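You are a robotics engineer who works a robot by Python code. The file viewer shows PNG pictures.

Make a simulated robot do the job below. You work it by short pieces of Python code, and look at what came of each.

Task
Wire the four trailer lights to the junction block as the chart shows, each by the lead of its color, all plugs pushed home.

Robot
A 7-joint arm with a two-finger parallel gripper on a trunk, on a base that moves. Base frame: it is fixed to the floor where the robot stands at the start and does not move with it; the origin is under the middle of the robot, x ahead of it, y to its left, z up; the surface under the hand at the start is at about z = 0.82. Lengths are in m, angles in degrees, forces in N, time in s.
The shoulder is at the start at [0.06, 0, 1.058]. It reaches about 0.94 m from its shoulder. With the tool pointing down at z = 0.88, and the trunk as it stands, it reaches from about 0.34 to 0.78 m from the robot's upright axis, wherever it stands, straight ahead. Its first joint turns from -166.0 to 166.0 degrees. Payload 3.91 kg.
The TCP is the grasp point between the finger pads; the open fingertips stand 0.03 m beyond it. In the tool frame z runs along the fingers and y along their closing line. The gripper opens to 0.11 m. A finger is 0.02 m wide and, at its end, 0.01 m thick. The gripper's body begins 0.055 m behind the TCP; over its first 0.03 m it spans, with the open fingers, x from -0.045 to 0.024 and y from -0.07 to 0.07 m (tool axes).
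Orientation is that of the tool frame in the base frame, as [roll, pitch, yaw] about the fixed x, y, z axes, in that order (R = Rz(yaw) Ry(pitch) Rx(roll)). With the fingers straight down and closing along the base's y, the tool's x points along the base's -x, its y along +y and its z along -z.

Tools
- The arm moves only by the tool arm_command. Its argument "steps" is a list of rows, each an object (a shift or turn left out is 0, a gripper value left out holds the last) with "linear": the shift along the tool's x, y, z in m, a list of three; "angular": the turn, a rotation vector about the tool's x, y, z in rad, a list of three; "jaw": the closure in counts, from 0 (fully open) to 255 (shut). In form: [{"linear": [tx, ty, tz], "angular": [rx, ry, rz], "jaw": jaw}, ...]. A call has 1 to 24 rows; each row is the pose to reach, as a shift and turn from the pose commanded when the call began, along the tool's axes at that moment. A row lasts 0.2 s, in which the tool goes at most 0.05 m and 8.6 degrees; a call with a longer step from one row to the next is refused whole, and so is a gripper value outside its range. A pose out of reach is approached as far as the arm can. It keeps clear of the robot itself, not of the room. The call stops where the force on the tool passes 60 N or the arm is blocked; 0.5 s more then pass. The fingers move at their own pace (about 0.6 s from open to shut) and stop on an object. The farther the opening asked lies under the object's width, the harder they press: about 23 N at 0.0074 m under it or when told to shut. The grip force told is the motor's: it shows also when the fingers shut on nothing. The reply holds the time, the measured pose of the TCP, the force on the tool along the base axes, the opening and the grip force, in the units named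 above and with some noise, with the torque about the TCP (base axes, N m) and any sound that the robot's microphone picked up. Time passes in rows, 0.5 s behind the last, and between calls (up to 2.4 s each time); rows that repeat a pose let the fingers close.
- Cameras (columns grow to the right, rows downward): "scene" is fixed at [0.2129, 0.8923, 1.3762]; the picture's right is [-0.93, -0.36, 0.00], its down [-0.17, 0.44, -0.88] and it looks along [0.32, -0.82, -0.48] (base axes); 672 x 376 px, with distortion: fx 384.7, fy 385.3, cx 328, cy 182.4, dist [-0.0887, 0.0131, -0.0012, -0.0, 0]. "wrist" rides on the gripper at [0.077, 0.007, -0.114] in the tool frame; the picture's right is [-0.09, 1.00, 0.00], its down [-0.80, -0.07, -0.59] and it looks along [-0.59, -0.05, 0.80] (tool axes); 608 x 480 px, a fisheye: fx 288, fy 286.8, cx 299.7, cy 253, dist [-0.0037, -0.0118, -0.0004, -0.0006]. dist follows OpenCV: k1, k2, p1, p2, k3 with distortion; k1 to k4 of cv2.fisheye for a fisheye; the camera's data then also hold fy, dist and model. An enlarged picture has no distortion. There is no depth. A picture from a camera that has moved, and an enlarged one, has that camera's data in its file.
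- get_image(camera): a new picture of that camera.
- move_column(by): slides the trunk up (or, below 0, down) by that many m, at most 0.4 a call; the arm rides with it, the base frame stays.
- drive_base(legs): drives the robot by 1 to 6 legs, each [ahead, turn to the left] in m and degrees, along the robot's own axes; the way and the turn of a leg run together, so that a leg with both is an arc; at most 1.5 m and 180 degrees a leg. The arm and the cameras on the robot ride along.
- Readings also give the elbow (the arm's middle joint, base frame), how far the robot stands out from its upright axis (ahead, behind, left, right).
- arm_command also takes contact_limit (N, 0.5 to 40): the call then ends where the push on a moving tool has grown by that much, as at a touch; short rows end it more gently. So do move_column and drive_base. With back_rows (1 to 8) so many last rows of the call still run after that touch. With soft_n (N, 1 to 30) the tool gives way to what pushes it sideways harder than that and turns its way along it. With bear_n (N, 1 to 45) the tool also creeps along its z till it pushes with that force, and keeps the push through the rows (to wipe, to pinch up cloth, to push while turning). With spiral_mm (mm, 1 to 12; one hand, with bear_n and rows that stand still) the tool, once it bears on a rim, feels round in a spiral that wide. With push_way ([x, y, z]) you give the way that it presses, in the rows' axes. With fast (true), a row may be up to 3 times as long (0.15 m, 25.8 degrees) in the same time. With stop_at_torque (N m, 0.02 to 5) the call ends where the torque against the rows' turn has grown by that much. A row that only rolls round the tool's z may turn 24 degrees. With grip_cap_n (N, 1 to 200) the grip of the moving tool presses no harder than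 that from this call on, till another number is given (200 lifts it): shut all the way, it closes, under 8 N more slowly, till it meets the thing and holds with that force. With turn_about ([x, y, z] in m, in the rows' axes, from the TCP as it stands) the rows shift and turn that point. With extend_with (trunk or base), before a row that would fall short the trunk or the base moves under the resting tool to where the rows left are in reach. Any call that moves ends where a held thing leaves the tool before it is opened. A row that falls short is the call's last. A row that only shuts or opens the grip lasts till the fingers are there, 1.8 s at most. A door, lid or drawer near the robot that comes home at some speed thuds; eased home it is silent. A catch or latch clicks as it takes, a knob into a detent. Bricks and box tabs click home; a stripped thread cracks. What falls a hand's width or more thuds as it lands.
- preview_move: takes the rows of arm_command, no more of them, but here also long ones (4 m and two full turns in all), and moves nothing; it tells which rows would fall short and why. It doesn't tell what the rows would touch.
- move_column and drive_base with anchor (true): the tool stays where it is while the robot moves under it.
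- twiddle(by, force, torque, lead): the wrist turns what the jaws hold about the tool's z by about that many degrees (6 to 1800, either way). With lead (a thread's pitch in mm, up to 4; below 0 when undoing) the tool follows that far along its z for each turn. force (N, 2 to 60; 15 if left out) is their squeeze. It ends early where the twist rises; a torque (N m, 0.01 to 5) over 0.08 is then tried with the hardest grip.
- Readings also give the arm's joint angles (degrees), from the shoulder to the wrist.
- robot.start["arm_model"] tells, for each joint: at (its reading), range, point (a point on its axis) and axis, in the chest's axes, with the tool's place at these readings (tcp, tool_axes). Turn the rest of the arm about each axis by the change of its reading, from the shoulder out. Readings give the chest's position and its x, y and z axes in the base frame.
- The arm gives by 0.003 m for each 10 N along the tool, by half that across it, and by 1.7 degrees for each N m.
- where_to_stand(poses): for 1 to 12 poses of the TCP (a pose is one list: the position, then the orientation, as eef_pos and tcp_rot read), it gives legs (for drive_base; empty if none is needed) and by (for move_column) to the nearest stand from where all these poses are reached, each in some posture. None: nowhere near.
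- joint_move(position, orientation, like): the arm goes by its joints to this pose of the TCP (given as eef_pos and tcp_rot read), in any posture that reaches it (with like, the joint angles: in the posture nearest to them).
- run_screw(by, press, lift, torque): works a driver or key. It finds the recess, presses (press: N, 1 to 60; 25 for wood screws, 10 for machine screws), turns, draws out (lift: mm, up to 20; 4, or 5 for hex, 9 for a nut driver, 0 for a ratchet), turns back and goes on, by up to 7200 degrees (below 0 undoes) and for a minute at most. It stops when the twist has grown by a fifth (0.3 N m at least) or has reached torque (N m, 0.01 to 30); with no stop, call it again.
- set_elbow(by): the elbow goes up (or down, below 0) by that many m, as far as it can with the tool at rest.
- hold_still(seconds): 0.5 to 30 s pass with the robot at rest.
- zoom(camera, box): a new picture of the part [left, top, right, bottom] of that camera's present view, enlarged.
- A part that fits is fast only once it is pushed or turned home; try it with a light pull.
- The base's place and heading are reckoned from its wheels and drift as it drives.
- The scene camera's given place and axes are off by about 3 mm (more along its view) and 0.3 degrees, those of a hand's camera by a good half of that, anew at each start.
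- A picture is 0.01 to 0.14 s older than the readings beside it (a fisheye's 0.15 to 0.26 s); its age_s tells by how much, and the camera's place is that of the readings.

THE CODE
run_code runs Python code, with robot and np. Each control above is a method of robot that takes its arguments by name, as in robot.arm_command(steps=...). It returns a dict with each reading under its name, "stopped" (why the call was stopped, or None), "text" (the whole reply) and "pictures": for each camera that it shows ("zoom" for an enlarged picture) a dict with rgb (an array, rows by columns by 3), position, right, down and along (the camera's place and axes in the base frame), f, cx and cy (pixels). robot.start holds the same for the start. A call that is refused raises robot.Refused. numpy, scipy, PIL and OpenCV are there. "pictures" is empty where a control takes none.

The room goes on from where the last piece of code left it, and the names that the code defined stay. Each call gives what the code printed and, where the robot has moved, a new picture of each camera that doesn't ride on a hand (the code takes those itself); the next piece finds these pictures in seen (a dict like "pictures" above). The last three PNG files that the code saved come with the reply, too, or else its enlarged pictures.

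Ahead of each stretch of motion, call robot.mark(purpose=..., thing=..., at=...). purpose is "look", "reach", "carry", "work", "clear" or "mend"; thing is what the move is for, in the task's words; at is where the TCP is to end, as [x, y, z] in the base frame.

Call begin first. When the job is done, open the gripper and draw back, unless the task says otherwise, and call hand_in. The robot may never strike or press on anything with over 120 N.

Request:
begin()

```text
The code runs in /workdir/runs/start0.
t: 0.0
eef_pos: [0.2503, -0.2438, 1.1423]
tcp_rot: [180.0, 0.2, -180.0]
ft_force: [0.2, 0.7, -0.2]
torque: [0.05, 0.02, 0.01]
gripper_width: 0.11
grip_force: 0.0
joint angles: [-4.7, -16.5, -46.4, 121.6, -12.6, 70.4, -36.3]
elbow: [-0.0195, -0.0346, 1.427]
trunk travel left (down, up): [-0.503, 0.107]
robot x, y, heading: [0.0033, 0.0018, -0.2]
stands out: [0.305, 0.25, 0.258, 0.313]
chest position: [0.0, 0.0006, 1.058]
chest axes: [[1.0, 0.0, 0.0], [0.0, 1.0, 0.0], [0.0, 0.0, 1.0]]
at 0 s; pictures: scene
```

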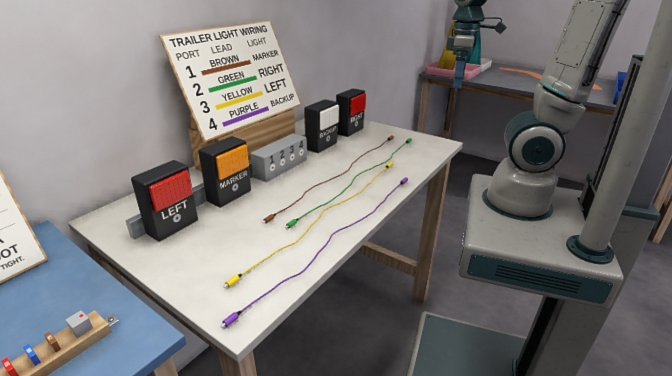

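```python
from PIL import Image
import cv2
print(robot.start.keys())
print(robot.start['arm_model'])
def save(p,name,scale=1):
    im=Image.fromarray(np.asarray(p['rgb']).astype(np.uint8))
    if scale!=1: im=im.resize((int(im.width*scale),int(im.height*scale)),Image.LANCZOS)
    im.save(name)
r=robot.get_image(camera='wrist'); w0=r['pictures']['wrist']; save(w0,'w0.png',2)
print({k:v for k,v in w0.items() if k!='rgb'})
r=robot.zoom(camera='scene',box=[150,10,330,150]); z=r['pictures']['zoom']; save(z,'z1.png'); print({k:v for k,v in z.items() if k!='rgb'}, z['rgb'].shape)
r=robot.zoom(camera='scene',box=[110,70,430,340]); z=r['pictures']['zoom']; save(z,'z2.png'); print({k:v for k,v in z.items() if k!='rgb'}, z['rgb'].shape)
```

```text
dict_keys(['stopped', 'text', 't', 'eef_pos', 'tcp_rot', 'ft_force', 'torque', 'gripper_width', 'grip_force', 'joint angles', 'elbow', 'trunk travel left (down, up)', 'robot x, y, heading', 'stands out', 'chest position', 'chest axes', 'pictures', 'arm_model'])
{'at': [-4.67, -16.47, -46.44, 121.6, -12.61, 70.36, -36.27], 'range': [[-164.0, 164.0], [-84.0, 118.0], [-147.0, 147.0], [2.0, 147.0], [-164.0, 164.0], [-115.0, 115.0], [-172.0, 172.0]], 'point': [[0.06, 0.0, -0.1599], [0.06, 0.0, 0.0001], [0.0278, -0.0026, 0.1094], [-0.0202, -0.0341, 0.3719], [0.0699, -0.1104, 0.3689], [0.2506, -0.2431, 0.2889], [0.2506, -0.2431, 0.2189]], 'axis': [[0.0, 0.0, -1.0], [-0.0814, 0.9967, 0.0], [-0.2825, -0.0231, 0.959], [0.6366, 0.7434, 0.2054], [0.7593, -0.5573, -0.3362], [0.5917, 0.8062, -0.0001], [-0.0001, 0.0, -1.0]], 'slides': [False, False, False, False, False, False, False], 'tcp': [0.2506, -0.2431, 0.0839], 'tool_axes': [[-1.0, 0.0, 0.0001], [0.0, 1.0, 0.0], [-0.0001, 0.0, -1.0]]}
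{'position': array([ 0.1725, -0.2363,  1.2576]), 'right': array([ 8.680e-02,  9.962e-01, -5.000e-04]), 'down': array([ 0.8019, -0.0695,  0.5935]), 'along': array([ 0.5912, -0.0519, -0.8049]), 'f': 288.0, 'cx': 299.7, 'cy': 253.0, 'fy': 286.8, 'dist': array([-0.0037, -0.0118, -0.0004, -0.0006]), 'model': 'fisheye', 'age_s': 0.187}
{'position': array([0.2129, 0.8923, 1.3762]), 'right': array([-0.9317, -0.3632,  0.    ]), 'down': array([-0.1732,  0.4443, -0.879 ]), 'along': array([ 0.3193, -0.8189, -0.4769]), 'f': 995.8, 'cx': 572.2, 'cy': 461.3, 'age_s': 0.042} (378, 672, 3)
{'position': array([0.2129, 0.8923, 1.3762]), 'right': array([-0.9317, -0.3632,  0.    ]), 'down': array([-0.1732,  0.4443, -0.879 ]), 'along': array([ 0.3193, -0.8189, -0.4769]), 'f': 516.8, 'cx': 419.1, 'cy': 155.9, 'age_s': 0.042} (378, 672, 3)
at 0 s; pictures: w0.png, z1.png, z2.png
```

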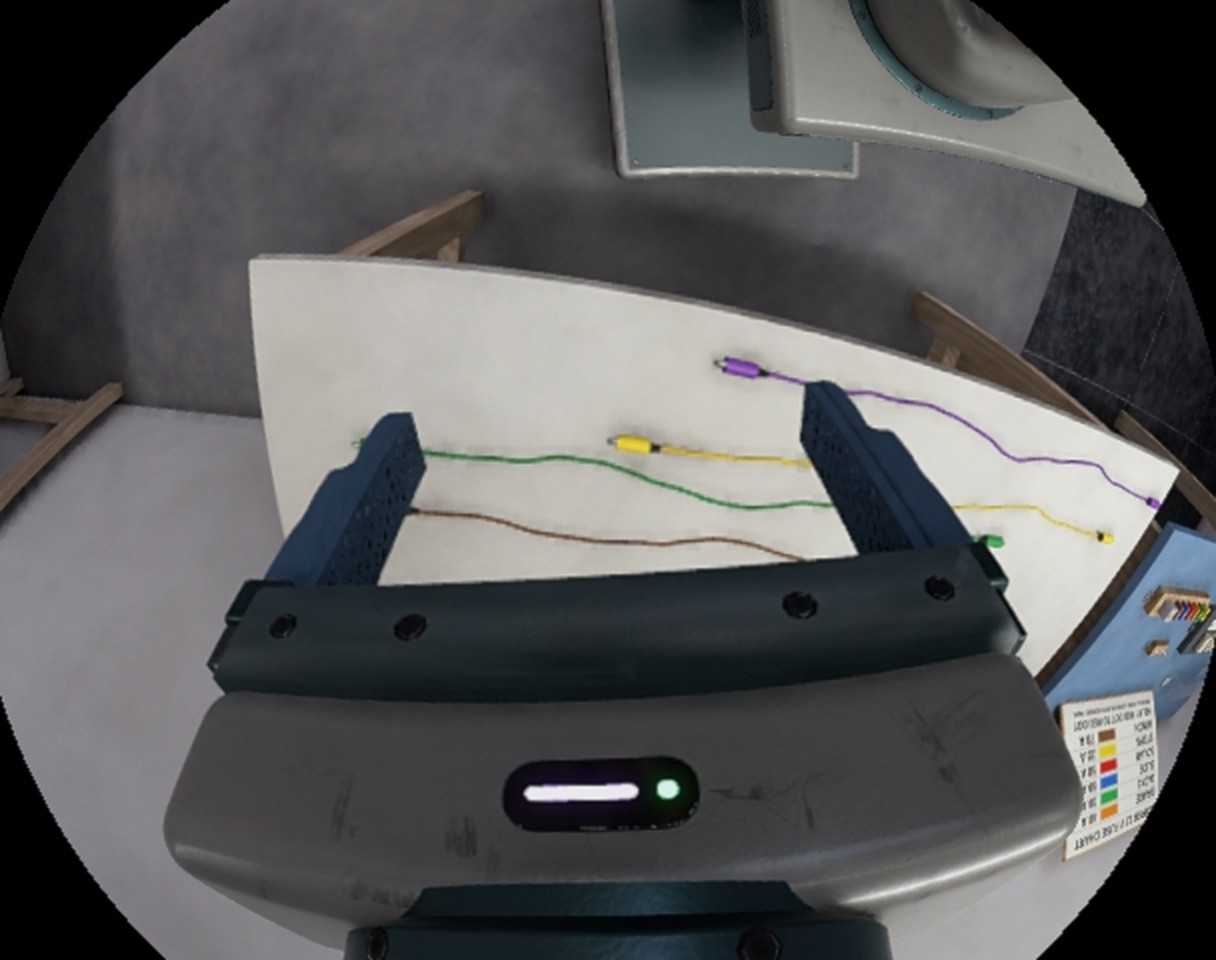

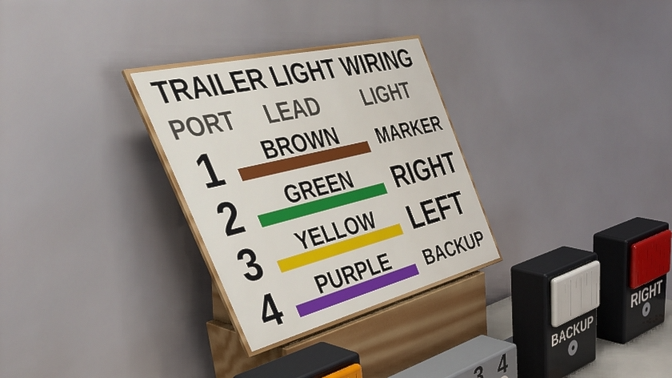

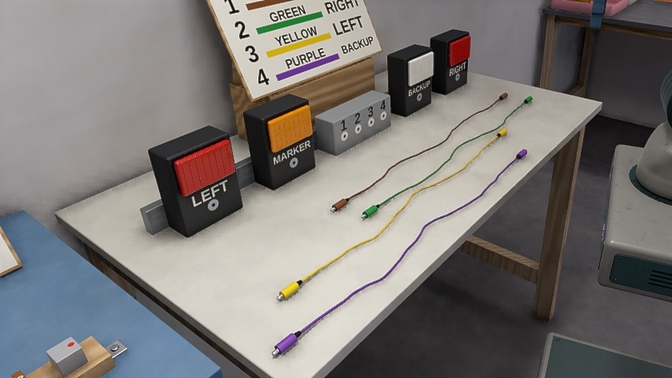

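```python
from scipy.spatial.transform import Rotation as Rot
def ray(p,u,v):
    f=p['f']; fy=p.get('fy',f)
    K=np.array([[f,0,p['cx']],[0,fy,p['cy']],[0,0,1.]])
    pt=np.array([[[u,v]]],float)
    if p.get('model')=='fisheye':
        x,y=cv2.fisheye.undistortPoints(pt,K,np.array(p['dist'],float).reshape(4,1))[0,0]
    elif 'dist' in p:
        x,y=cv2.undistortPoints(pt,K,np.array(p['dist'],float))[0,0]
    else: x,y=(u-p['cx'])/f,(v-p['cy'])/fy
    d=np.array(p['right'])*x+np.array(p['down'])*y+np.array(p['along'])
    return np.array(p['position'],float),d/np.linalg.norm(d)
def onz(p,u,v,z):
    o,d=ray(p,u,v); return o+d*(z-o[2])/d[2]
def proj(p,X):
    X=np.atleast_2d(np.array(X,float))-np.array(p['position'])
    c=np.stack([X@np.array(p['right']),X@np.array(p['down']),X@np.array(p['along'])],1)
    f=p['f']; fy=p.get('fy',f)
    K=np.array([[f,0,p['cx']],[0,fy,p['cy']],[0,0,1.]])
    if p.get('model')=='fisheye':
        return cv2.fisheye.projectPoints(c[None],np.zeros(3),np.zeros(3),K,np.array(p['dist'],float))[0].reshape(-1,2)
    return cv2.projectPoints(c,np.zeros(3),np.zeros(3),K,np.array(p.get('dist',np.zeros(5)),float))[0].reshape(-1,2)
def tri(rays):
    A=np.zeros((3,3));b=np.zeros(3)
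    for o,d in rays:
        M=np.eye(3)-np.outer(d,d);A+=M;b+=M@o
    X=np.linalg.solve(A,b)
    return X,[float(np.linalg.norm(np.cross(X-o,d))) for o,d in rays]
def zoom(cam,cx,cy,w,name=None,scale=1.5):
    h=w*(378/672 if cam=='scene' else 480/608)
    r=robot.zoom(camera=cam,box=[cx-w/2,cy-h/2,cx+w/2,cy+h/2]); z=r['pictures']['zoom']
    if name: save(z,name,scale)
    return z
np.set_printoptions(precision=4,suppress=True,linewidth=150)
s0=robot.start['pictures']['scene']; print({k:v for k,v in s0.items() if k!='rgb'})
za=zoom('scene',280,160,112,'a.png',2)
zb=zoom('scene',240,300,112,'b.png',2)
zc=zoom('scene',200,200,130,'c.png',2)
```

```text
{'position': array([0.2129, 0.8923, 1.3762]), 'right': array([-0.9317, -0.3632,  0.    ]), 'down': array([-0.1732,  0.4443, -0.879 ]), 'along': array([ 0.3193, -0.8189, -0.4769]), 'f': 384.7, 'cx': 328.0, 'cy': 182.4, 'fy': 385.3, 'dist': array([-0.0887,  0.0131, -0.0012, -0.    ,  0.    ]), 'model': 'radial', 'age_s': 0.042}
at 0 s; pictures: a.png, b.png, c.png
```

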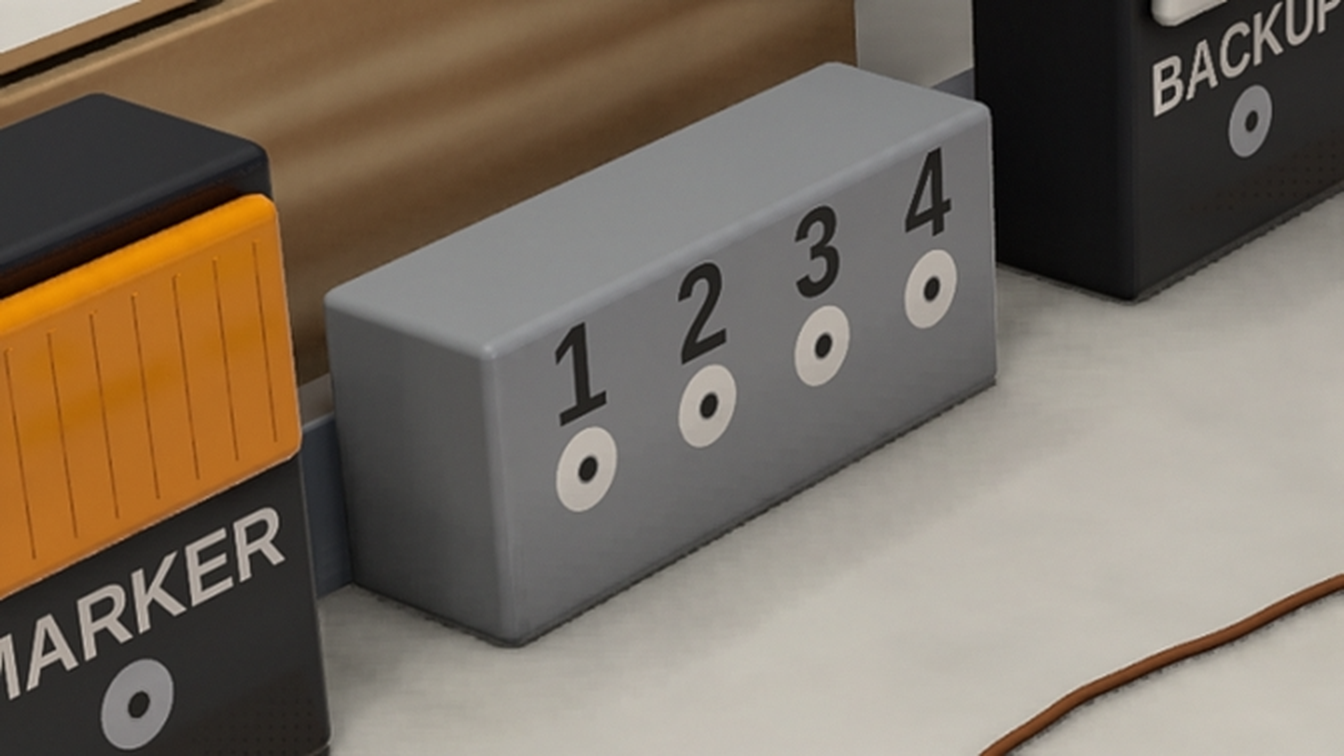

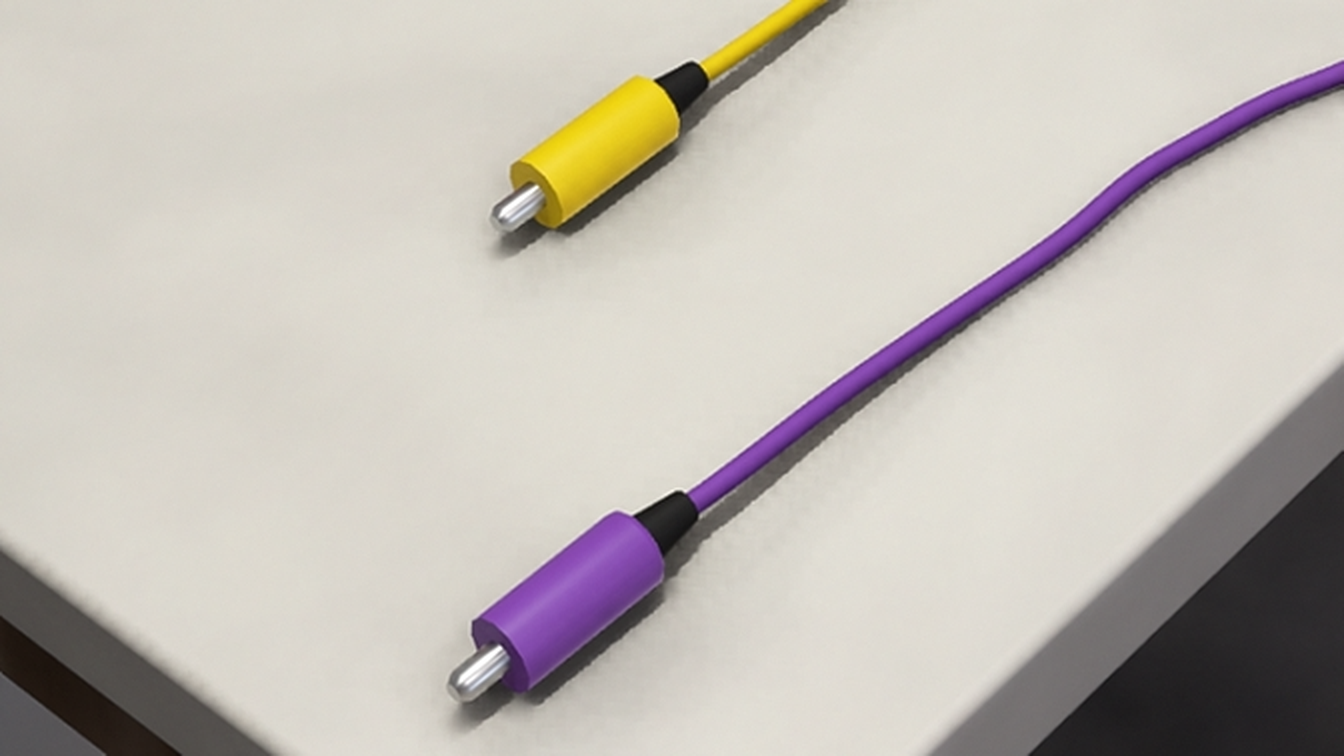

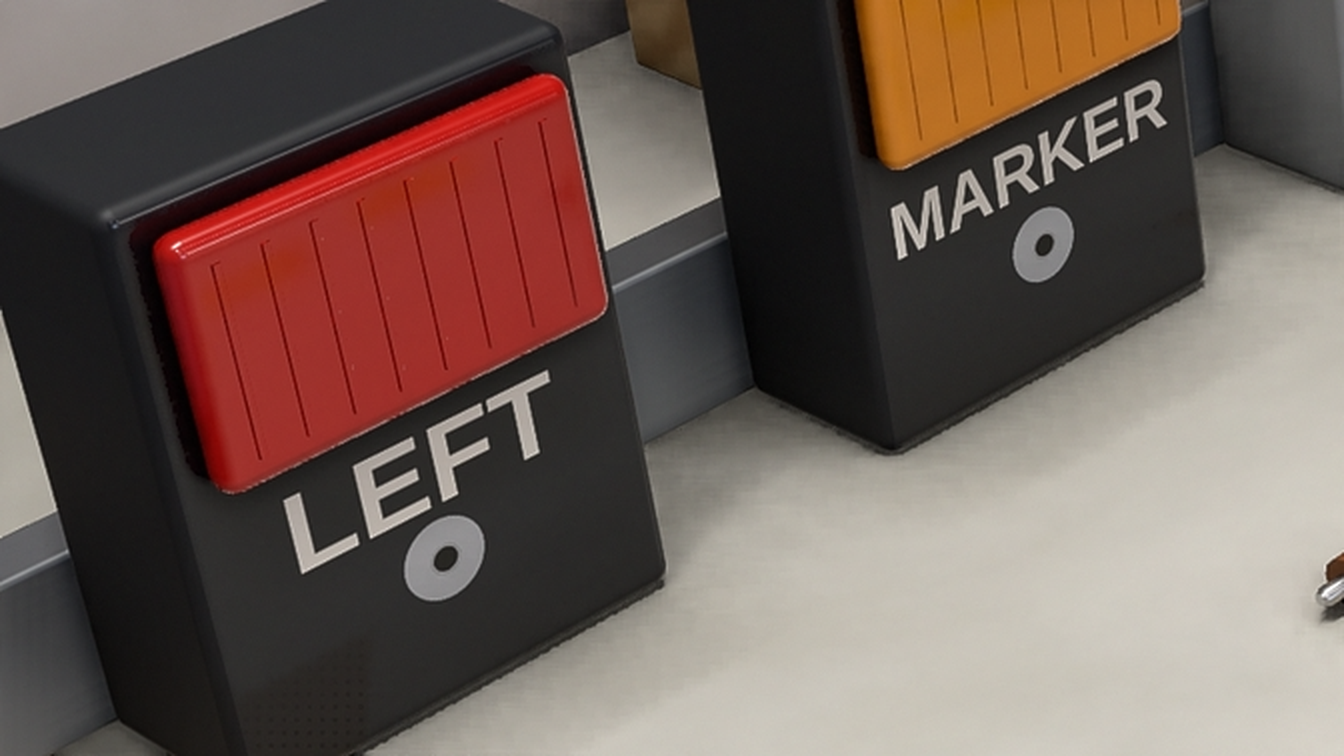

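```python
zd=zoom('scene',395,160,112,'a.png',2)
ze=zoom('scene',280,220,80,'b.png',2)
zf=zoom('wrist',340,205,100,'c.png',2)
print(zf['rgb'].shape,{k:v for k,v in zf.items() if k!='rgb'})
```

```text
(608, 608, 3) {'position': array([ 0.1725, -0.2363,  1.2576]), 'right': array([ 0.0868,  0.9962, -0.0005]), 'down': array([ 0.8019, -0.0695,  0.5935]), 'along': array([ 0.5912, -0.0519, -0.8049]), 'f': 1642.3, 'cx': 56.8, 'cy': 596.4, 'age_s': 0.187}
at 0 s; pictures: a.png, b.png, c.png
```

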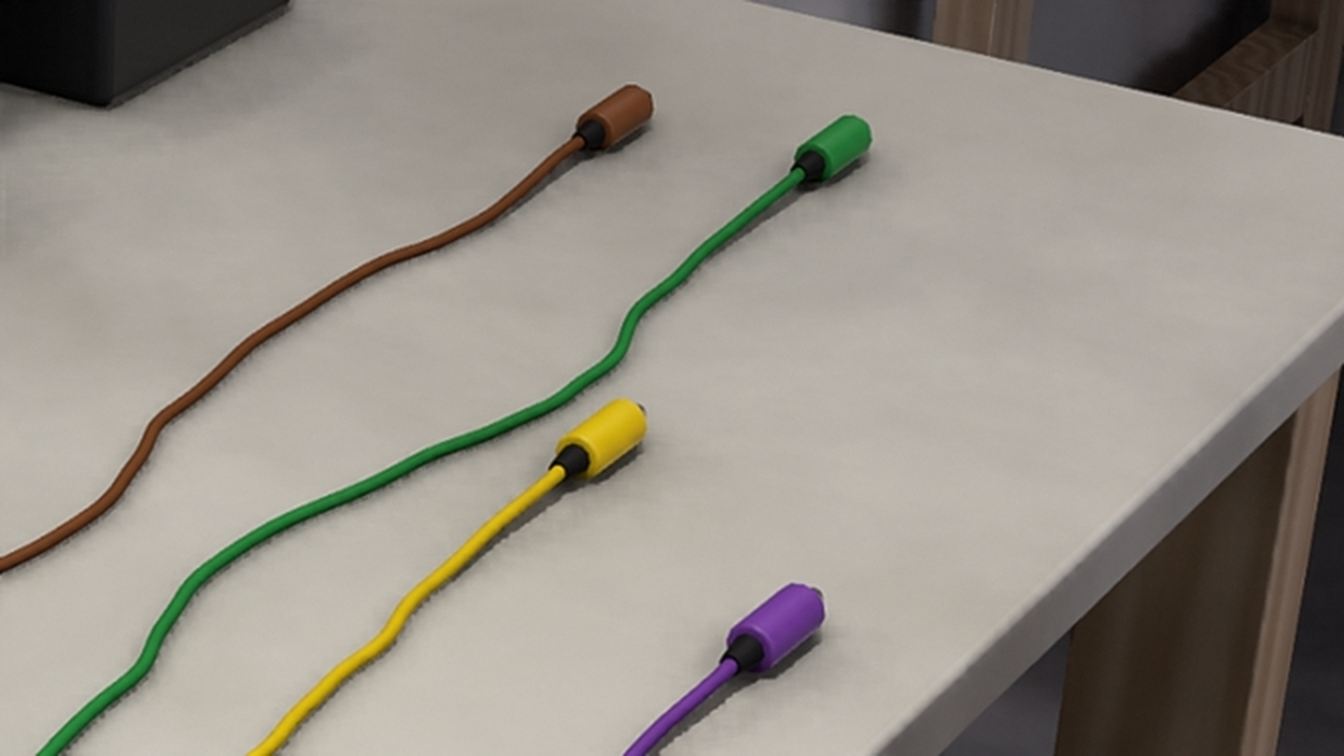

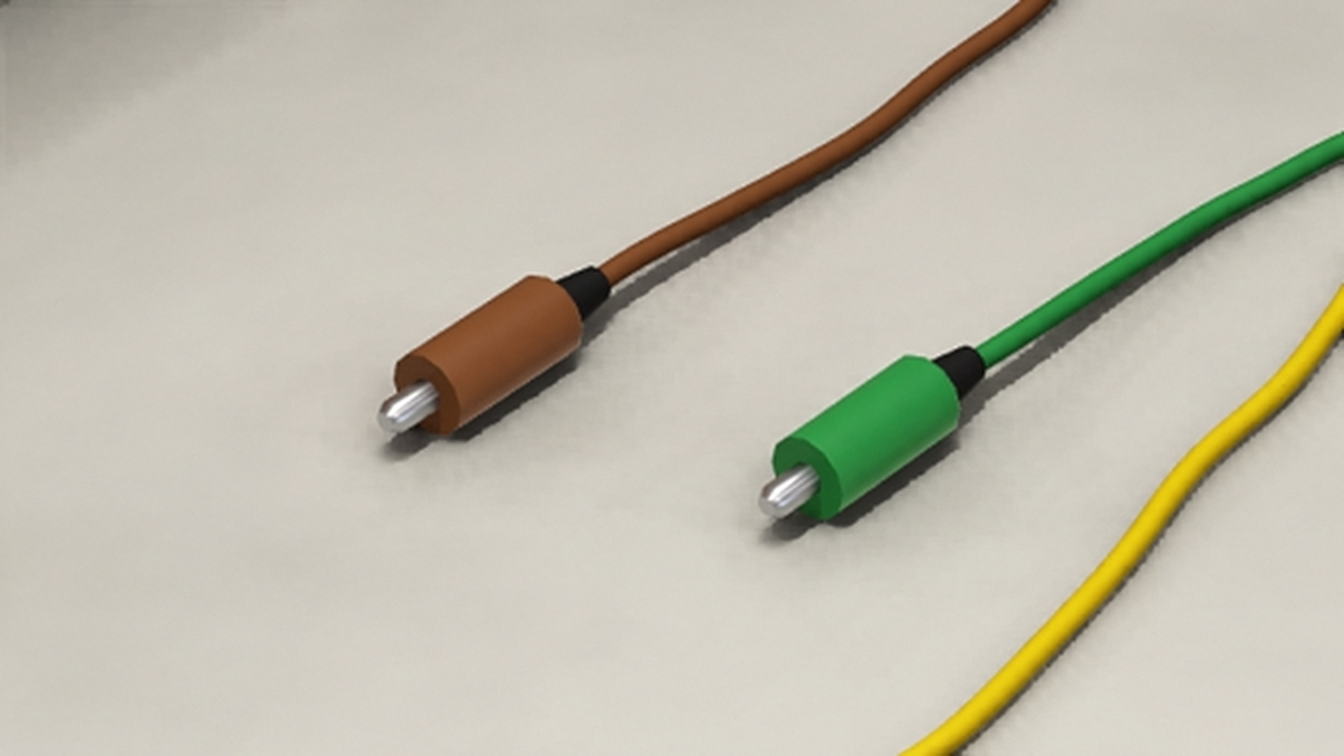

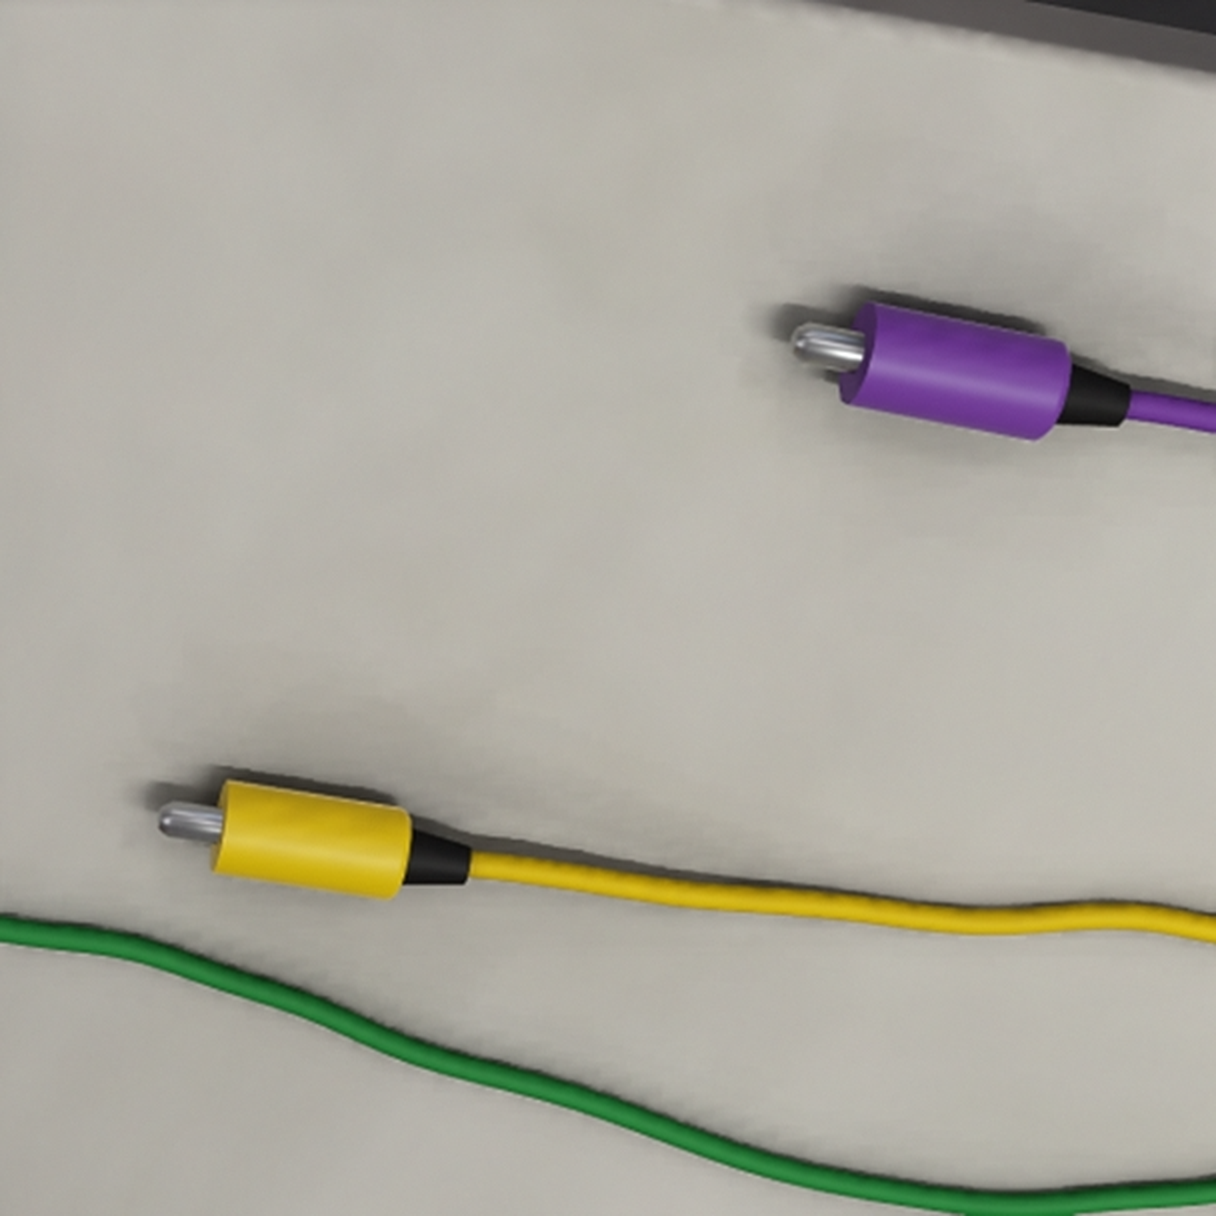

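```python
def R2(p,u,v,s=2): return ray(p,(u+.5)/s-.5,(v+.5)/s-.5)
def Z2(p,u,v,z,s=2): return onz(p,(u+.5)/s-.5,(v+.5)/s-.5,z)
print('yellow boot end',tri([R2(zd,558,469),R2(zf,470,864)]))
print('yellow ctr',tri([R2(zd,602,438),R2(zf,312,840)]))
print('purple boot end',tri([R2(zd,731,665),R2(zf,1130,405)]))
print('purple ctr',tri([R2(zd,776,627),R2(zf,957,371)]))
for zc_ in (0.828,):
  for n,p,pts in [('brR',zd,[(617,117),(581,142)]),('grR',zd,[(834,148),(799,174)]),('yeR',zd,[(602,438),(558,469)]),('puR',zd,[(776,627),(731,665)]),
     ('brL',ze,[(383,421),(427,395),(489,355),(606,279)]),('grL',ze,[(764,504),(807,478),(866,438),(981,360)]),('yeL',zb,[(495,222),(536,195),(595,152),(704,71)]),('puL',zb,[(453,692),(499,655),(568,601),(694,502)])]:
    print(n,[Z2(p,*q,zc_) for q in pts])
for n,pts in [('ye',[(158,819),(220,826),(408,853),(470,864),(320,793),(305,887)]),('pu',[(790,340),(858,352),(1062,392),(1130,405),(970,320),(945,422)])]:
    print(n,[Z2(zf,*q,0.828) for q in pts])
print('block base',[Z2(za,*q,0.82) for q in [(352,586),(515,648),(997,383),(1135,302)]])
print('marker base',[Z2(zc,*q,0.82) for q in [(755,388),(893,455),(1207,284),(665,582),(360,752)]])
```

```text
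yellow boot end (array([ 0.4371, -0.2052,  0.8278]), [0.0051295604797473105, 0.005129560479747372])
yellow ctr (array([ 0.4307, -0.2289,  0.8276]), [0.004960854627039367, 0.004960854627039323])
purple boot end (array([ 0.3705, -0.1125,  0.8287]), [0.004884849253729506, 0.004884849253729396])
purple ctr (array([ 0.3638, -0.1367,  0.8286]), [0.005170606730973124, 0.005170606730973029])
brR [array([ 0.4859, -0.4665,  0.828 ]), array([ 0.4917, -0.4417,  0.828 ])]
grR [array([ 0.4163, -0.4658,  0.828 ]), array([ 0.4224, -0.4406,  0.828 ])]
yeR [array([ 0.4359, -0.2337,  0.828 ]), array([ 0.4425, -0.2104,  0.828 ])]
puR [array([ 0.3693, -0.1418,  0.828 ]), array([ 0.3757, -0.1178,  0.828 ])]
brL [array([0.6563, 0.2081, 0.828 ]), array([0.6536, 0.1996, 0.828 ]), array([0.6501, 0.1866, 0.828 ]), array([0.6435, 0.1613, 0.828 ])]
grL [array([0.5931, 0.2065, 0.828 ]), array([0.5901, 0.1982, 0.828 ]), array([0.5866, 0.1857, 0.828 ]), array([0.5794, 0.1605, 0.828 ])]
yeL [array([0.6151, 0.4375, 0.828 ]), array([0.6123, 0.4292, 0.828 ]), array([0.6087, 0.4163, 0.828 ]), array([0.6021, 0.3912, 0.828 ])]
puL [array([0.5618, 0.525 , 0.828 ]), array([0.5593, 0.5165, 0.828 ]), array([0.5554, 0.5036, 0.828 ]), array([0.5479, 0.479 , 0.828 ])]
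ye [array([ 0.4192, -0.2514,  0.828 ]), array([ 0.4212, -0.2422,  0.828 ]), array([ 0.4283, -0.2143,  0.828 ]), array([ 0.431, -0.205,  0.828]), array([ 0.4168, -0.227 ,  0.828 ]), array([ 0.4329, -0.2301,  0.828 ])]
pu [array([ 0.352 , -0.1596,  0.828 ]), array([ 0.3545, -0.1503,  0.828 ]), array([ 0.3627, -0.1221,  0.828 ]), array([ 0.3655, -0.1126,  0.828 ]), array([ 0.3512, -0.1354,  0.828 ]), array([ 0.3658, -0.1378,  0.828 ])]
block base [array([ 0.8151, -0.0081,  0.82  ]), array([0.7587, 0.0063, 0.82  ]), array([ 0.709 , -0.1827,  0.82  ]), array([ 0.6939, -0.2488,  0.82  ])]
marker base [array([0.8608, 0.1647, 0.82  ]), array([0.8044, 0.18  , 0.82  ]), array([0.7744, 0.0685, 0.82  ]), array([0.8228, 0.2523, 0.82  ]), array([0.8446, 0.3382, 0.82  ])]
at 0 s; pictures: none, as the robot has not moved
```

```python
zg=zoom('scene',470,48,170,'a.png',2)
zh=zoom('scene',338,122,120,'b.png',2)
zi=zoom('wrist',300,250,420,'c.png',2)
for i in range(4):
    r=robot.get_image(camera='wrist'); p=r['pictures']['wrist']; print(p['position'],p['along'],p['right'],r.get('eef_pos'),r.get('tcp_rot'),r.get('joint angles'))
print(r['text'])
```

```text
[ 0.1725 -0.2363  1.2576] [ 0.5912 -0.0519 -0.8049] [ 0.0868  0.9962 -0.0005] None None None
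[ 0.1725 -0.2363  1.2576] [ 0.5912 -0.0519 -0.8049] [ 0.0868  0.9962 -0.0005] None None None
[ 0.1725 -0.2363  1.2576] [ 0.5912 -0.0519 -0.8049] [ 0.0868  0.9962 -0.0005] None None None
[ 0.1725 -0.2363  1.2576] [ 0.5912 -0.0519 -0.8049] [ 0.0868  0.9962 -0.0005] None None None
taken
at 0 s; pictures: a.png, b.png, c.png
```

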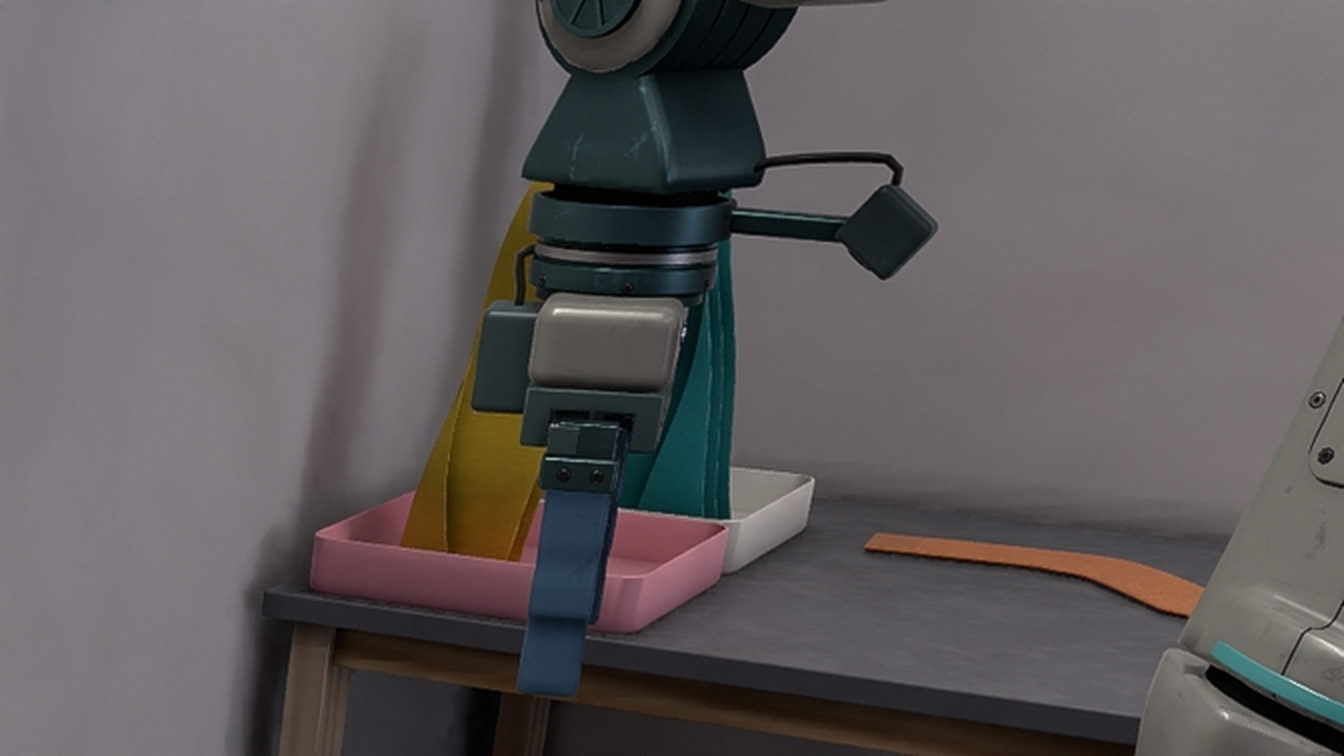

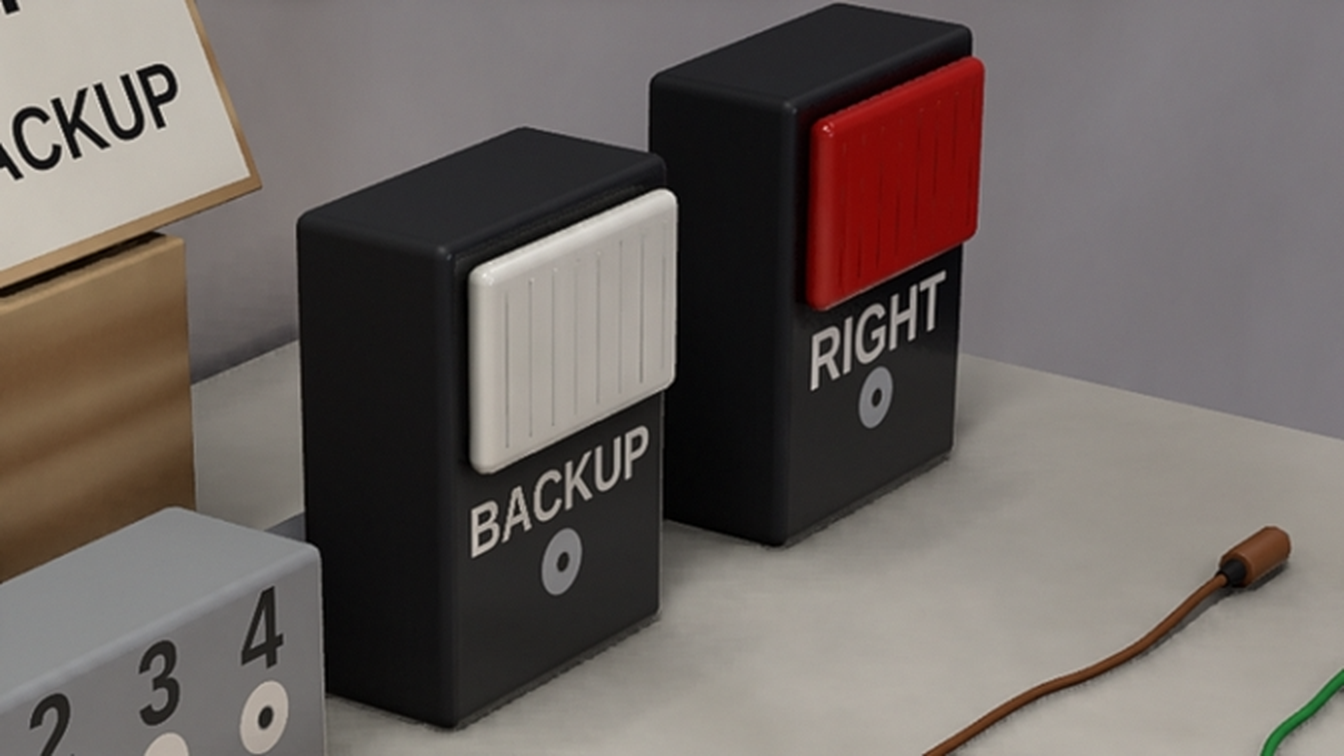

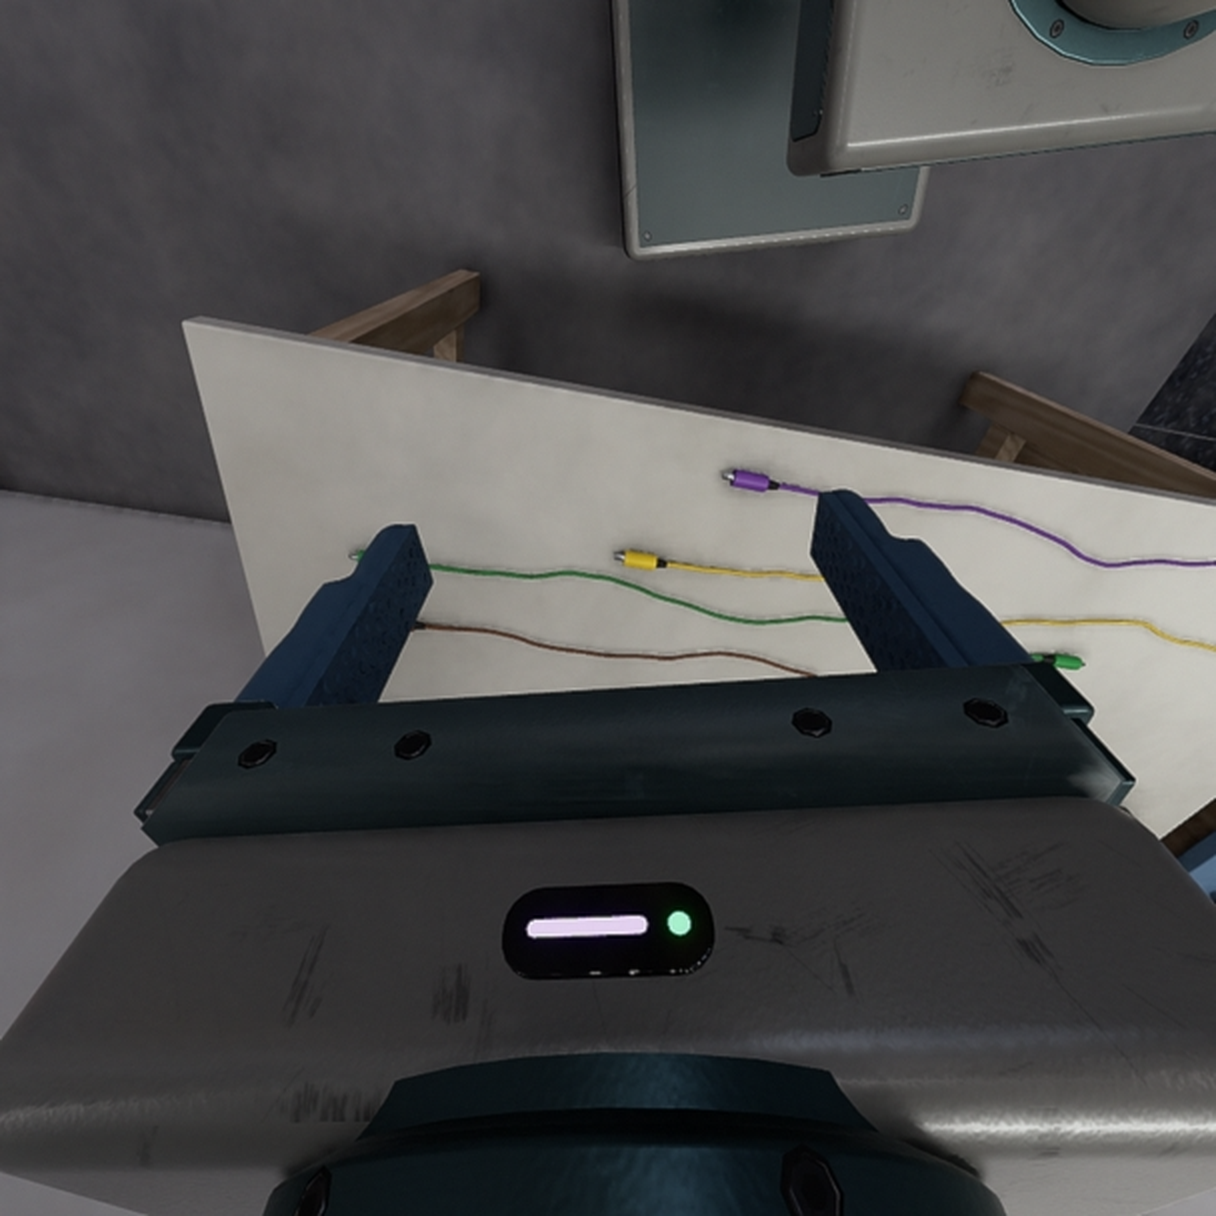

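```python
def onplane(o,d,n,c): return o+d*(c-n@o)/(n@d)
ang=np.radians(-14.7); U=np.array([np.cos(ang),np.sin(ang),0]); V=np.array([-np.sin(ang),np.cos(ang),0]); Zv=np.array([0,0,1.])
def uv(X): X=np.array(X); return np.array([X@U,X@V,X[2]])
def xyz(u,v,z): return u*U+v*V+z*Zv
print('bases',[uv(Z2(p,*q,0.82)) for p,q in [(zc,(360,752)),(zc,(655,587)),(zc,(905,450)),(zc,(1200,287)),(za,(530,641)),(za,(990,386)),(zh,(465,723)),(zh,(655,616)),(zh,(790,542)),(zh,(947,457))]])
sockpx={'LEFT':(zc,446,558),'MARKER':(zc,1044.5,244),'1':(za,588.5,469),'2':(za,709,405),'3':(za,823.5,345),'4':(za,932,288),'BACKUP':(zh,563,562),'RIGHT':(zh,876.5,398)}
for k,(p,a,b) in sockpx.items(): print(k,uv(onplane(*R2(p,a,b),U,0.731)))
print('light top',uv(onplane(*R2(zh,445,250),U,0.733)),'block top',uv(onplane(*R2(za,487,352),U,0.733)))
# lens: symmetric about socket v
for du in (0.006,0.008,0.01,0.012,0.014): print(du,[uv(onplane(*R2(zh,*q),U,0.731-du)) for q in [(486,280),(486,470),(675,200),(673,382)]])
print('table',[uv(onz(s0,*q,0.82)) for q in [(238,357),(463,142),(69,222)]])
Y=np.array([0,1.,0]); tcp=np.array(robot.start['eef_pos'])
for n,q,y in [('tipL',(518,692),0.065),('tipR',(575,695),0.065),('box bottom',(470,410),0.02),('box top',(485,305),0.02),('cam low',(885,280),0.007),('cam back',(938,228),0.007),('cam top',(890,183),0.007),('cam front',(838,235),0.007),('step',(528,615),0.068),('wrist',(522,178),0.0)]:
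    print(n,onplane(*R2(zg,*q),Y,tcp[1]+y)-tcp)
```

```text
bases [array([0.7311, 0.5415, 0.82  ]), array([0.732 , 0.4558, 0.82  ]), array([0.7318, 0.3746, 0.82  ]), array([0.732 , 0.2652, 0.82  ]), array([0.7318, 0.1936, 0.82  ]), array([0.7325, 0.0059, 0.82  ]), array([ 0.7349, -0.0708,  0.82  ]), array([ 0.7362, -0.1786,  0.82  ]), array([ 0.7362, -0.2614,  0.82  ]), array([ 0.7356, -0.3658,  0.82  ])]
LEFT [0.731  0.5095 0.8585]
MARKER [0.731  0.3197 0.8593]
1 [0.731  0.1689 0.8593]
2 [0.731  0.1232 0.8597]
3 [0.731  0.0773 0.8598]
4 [0.731  0.0315 0.8601]
BACKUP [ 0.731  -0.1187  0.8603]
RIGHT [ 0.731  -0.3072  0.8608]
light top [ 0.733  -0.0612  0.9786] block top [0.733  0.1986 0.9026]
0.006 [array([ 0.725 , -0.0709,  0.9682]), array([ 0.725 , -0.07  ,  0.9079]), array([ 0.725 , -0.1709,  0.9679]), array([ 0.725 , -0.1712,  0.9072])]
0.008 [array([ 0.723 , -0.0682,  0.9693]), array([ 0.723 , -0.0674,  0.9091]), array([ 0.723, -0.168,  0.969]), array([ 0.723 , -0.1682,  0.9084])]
0.01 [array([ 0.721 , -0.0656,  0.9704]), array([ 0.721 , -0.0647,  0.9104]), array([ 0.721 , -0.1651,  0.9701]), array([ 0.721 , -0.1653,  0.9097])]
0.012 [array([ 0.719 , -0.0629,  0.9715]), array([ 0.719 , -0.0621,  0.9117]), array([ 0.719 , -0.1622,  0.9712]), array([ 0.719 , -0.1624,  0.9109])]
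0.014 [array([ 0.717 , -0.0603,  0.9726]), array([ 0.717 , -0.0594,  0.9129]), array([ 0.717 , -0.1593,  0.9723]), array([ 0.717 , -0.1595,  0.9122])]
table [array([0.3441, 0.6716, 0.82  ]), array([ 0.355, -0.475,  0.82 ]), array([1.0057, 0.6676, 0.82  ])]
tipL [ 0.019   0.065  -0.0297]
tipR [-0.0009  0.065  -0.0289]
box bottom [0.0537 0.02   0.0602]
box top [0.0536 0.02   0.0965]
cam low [-0.0779  0.007   0.1092]
cam back [-0.0913  0.007   0.1265]
cam top [-0.0732  0.007   0.1402]
cam front [-0.06    0.007   0.1231]
step [ 0.0196  0.068  -0.0012]
wrist [0.0487 0.     0.1373]
at 0 s; pictures: none, as the robot has not moved
```

```python
def Rtool(a,th):
    """a: horizontal unit vector plug points along; th: tilt deg"""
    t=np.radians(th); a=np.array(a,float); a=a/np.linalg.norm(a)
    z=np.sin(t)*a-np.cos(t)*Zv; x=-np.cos(t)*a-np.sin(t)*Zv
    return np.stack([x,np.cross(z,x),z],1)
def rpy(R): return Rot.from_matrix(R).as_euler('xyz',degrees=True)
def Rof(e): return Rot.from_euler('xyz',e,degrees=True).as_matrix()
def pose_from_tip(tip,a,th):
    R=Rtool(a,th); return np.array(tip)-0.03*R[:,2],R
plg={'brR':(0.578,-0.328,-1),'brL':(0.576,0.346,1),'grL':(0.515,0.329,1),'grR':(0.511,-0.345,-1),'yeR':(0.47,-0.115,-1),'yeL':(0.479,0.557,1),'puL':(0.405,0.628,1),'puR':(0.382,-0.043,-1)}
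sv={'LEFT':0.5095,'MARKER':0.3197,'1':0.169,'2':0.123,'3':0.077,'4':0.031,'BACKUP':-0.119,'RIGHT':-0.307}
for th in (30,33,36,40):
    print('tilt',th)
    for k,(u,v,s) in plg.items():
        p,R=pose_from_tip(xyz(u,v,0.826),s*V,th)
        r=robot.where_to_stand(poses=[list(p)+list(rpy(R))]); 
        if th==30: print(k,r['text'][:150])
    for k in ('LEFT','RIGHT','MARKER'):
        p,R=pose_from_tip(xyz(0.727-0.01,sv[k],0.858),U,th)
        r=robot.where_to_stand(poses=[list(p)+list(rpy(R))]); print(k,r['text'][:150])
```

```text
tilt 30
brR legs: []
by: 0.0
brL legs: []
by: 0.0
grL legs: []
by: 0.0
grR legs: []
by: 0.0
yeR legs: []
by: 0.0
yeL legs: [[0.0, -90.0], [-0.075, 0.0], [0.0, 90.0]]
by: 0.0
puL legs: [[0.0, -90.0], [-0.075, 0.0], [0.0, 90.0]]
by: 0.0
puR legs: []
by: 0.0
LEFT legs: [[0.0, 26.6], [0.1677, 0.0], [0.0, -26.6]]
by: 0.0
RIGHT legs: [[0.0, -90.0], [0.075, 0.0], [0.0, 90.0]]
by: 0.0
MARKER legs: [[0.075, 0.0]]
by: 0.0
tilt 33
LEFT legs: [[0.0, 26.6], [0.1677, 0.0], [0.0, -26.6]]
by: 0.0
RIGHT legs: [[0.0, -90.0], [0.075, 0.0], [0.0, 90.0]]
by: 0.0
MARKER legs: [[0.075, 0.0]]
by: 0.0
tilt 36
LEFT legs: [[0.0, 26.6], [0.1677, 0.0], [0.0, -26.6]]
by: 0.0
RIGHT legs: [[0.075, 0.0]]
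by: 0.0
MARKER legs: [[0.075, 0.0]]
by: 0.0
tilt 40
LEFT legs: [[0.0, 26.6], [0.1677, 0.0], [0.0, -26.6]]
by: 0.0
RIGHT legs: [[0.0, -90.0], [0.075, 0.0], [0.0, 90.0]]
by: 0.0
MARKER legs: []
by: 0.0
at 0 s; pictures: scene
```

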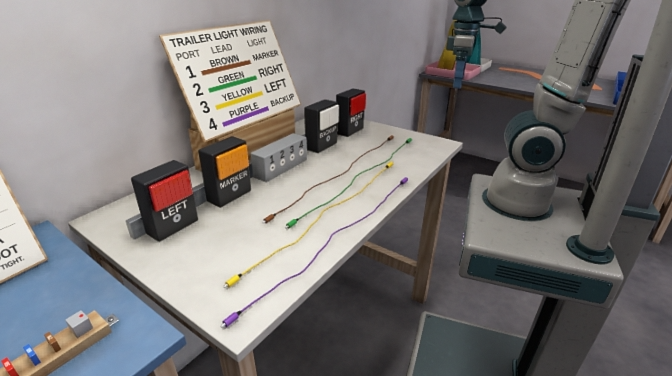

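```python
cmdP=np.array([0.2506,-0.2431,1.1420]); cmdR=np.diag([-1.,1,-1])
def row(p,R,jaw=None):
    d={'linear':[float(x) for x in cmdR.T@(np.array(p)-cmdP)],'angular':[float(x) for x in Rot.from_matrix(cmdR.T@R).as_rotvec()]}
    if jaw is not None: d['jaw']=int(round(jaw))
    return d
for th in (32,38):
  for k in ('LEFT','RIGHT','MARKER'):
    p,R=pose_from_tip(xyz(0.727-0.01,sv[k],0.858),U,th)
    print(th,k,robot.preview_move(steps=[row(p,R)])['text'])
allp=[]
for k,(u,v,s) in plg.items():
    p,R=pose_from_tip(xyz(u,v,0.826),s*V,32); allp.append(list(p)+list(rpy(R)))
    print(k,robot.preview_move(steps=[row(p,R)])['text'])
for k in ('LEFT','RIGHT','MARKER','2'):
    p,R=pose_from_tip(xyz(0.727-0.01,sv[k],0.858),U,32); allp.append(list(p)+list(rpy(R)))
print(robot.where_to_stand(poses=allp)['text'])
print('base front right',tri([R2(zi,632,255),ray(s0,423,313)]))
print('trunk front right top',tri([R2(zi,835,152),ray(s0,474,175)]))
print('trunk front left top',onz(s0,463,246,0.80),onz(s0,474,175,0.80))
print('edge',[uv(Z2(zi,*q,0.82)) for q in [(184,323),(700,414),(1200,502)]])
print('legs',[uv(Z2(zi,*q,0.0)) for q in [(478,272),(972,374)]])
zj=zoom('scene',480,250,400,'a.png',2)
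```

```text
32 LEFT every row is in reach
32 RIGHT every row is in reach
32 MARKER every row is in reach
38 LEFT every row is in reach
38 RIGHT every row is in reach
38 MARKER every row is in reach
brR every row is in reach
brL every row is in reach
grL every row is in reach
grR every row is in reach
yeR every row is in reach
yeL every row is in reach
puL every row is in reach
puR every row is in reach
legs: [[0.075, 0.0]]
by: 0.1
base front right (array([ 0.241 , -0.2034,  0.2462]), [0.0090132565632249, 0.00901325656322498])
trunk front right top (array([ 0.1676, -0.1212,  0.8944]), [0.008003612870615389, 0.008003612870615366])
trunk front left top [0.1748 0.0858 0.8   ] [ 0.1684 -0.3192  0.8   ]
edge [array([ 0.34  , -0.4652,  0.82  ]), array([ 0.3392, -0.0932,  0.82  ]), array([0.3382, 0.3404, 0.82  ])]
legs [array([ 0.3645, -0.4116,  0.    ]), array([ 0.3732,  0.6218, -0.    ])]
Traceback (most recent call last):
  File "code8", line 23, in <module>
    zj=zoom('scene',480,250,400,'a.png',2)
  File "code2", line 32, in zoom
    r=robot.zoom(camera=cam,box=[cx-w/2,cy-h/2,cx+w/2,cy+h/2]); z=r['pictures']['zoom']
Refused: 680.0 is not a number from 0 to 672
at 0 s; pictures: scene
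```

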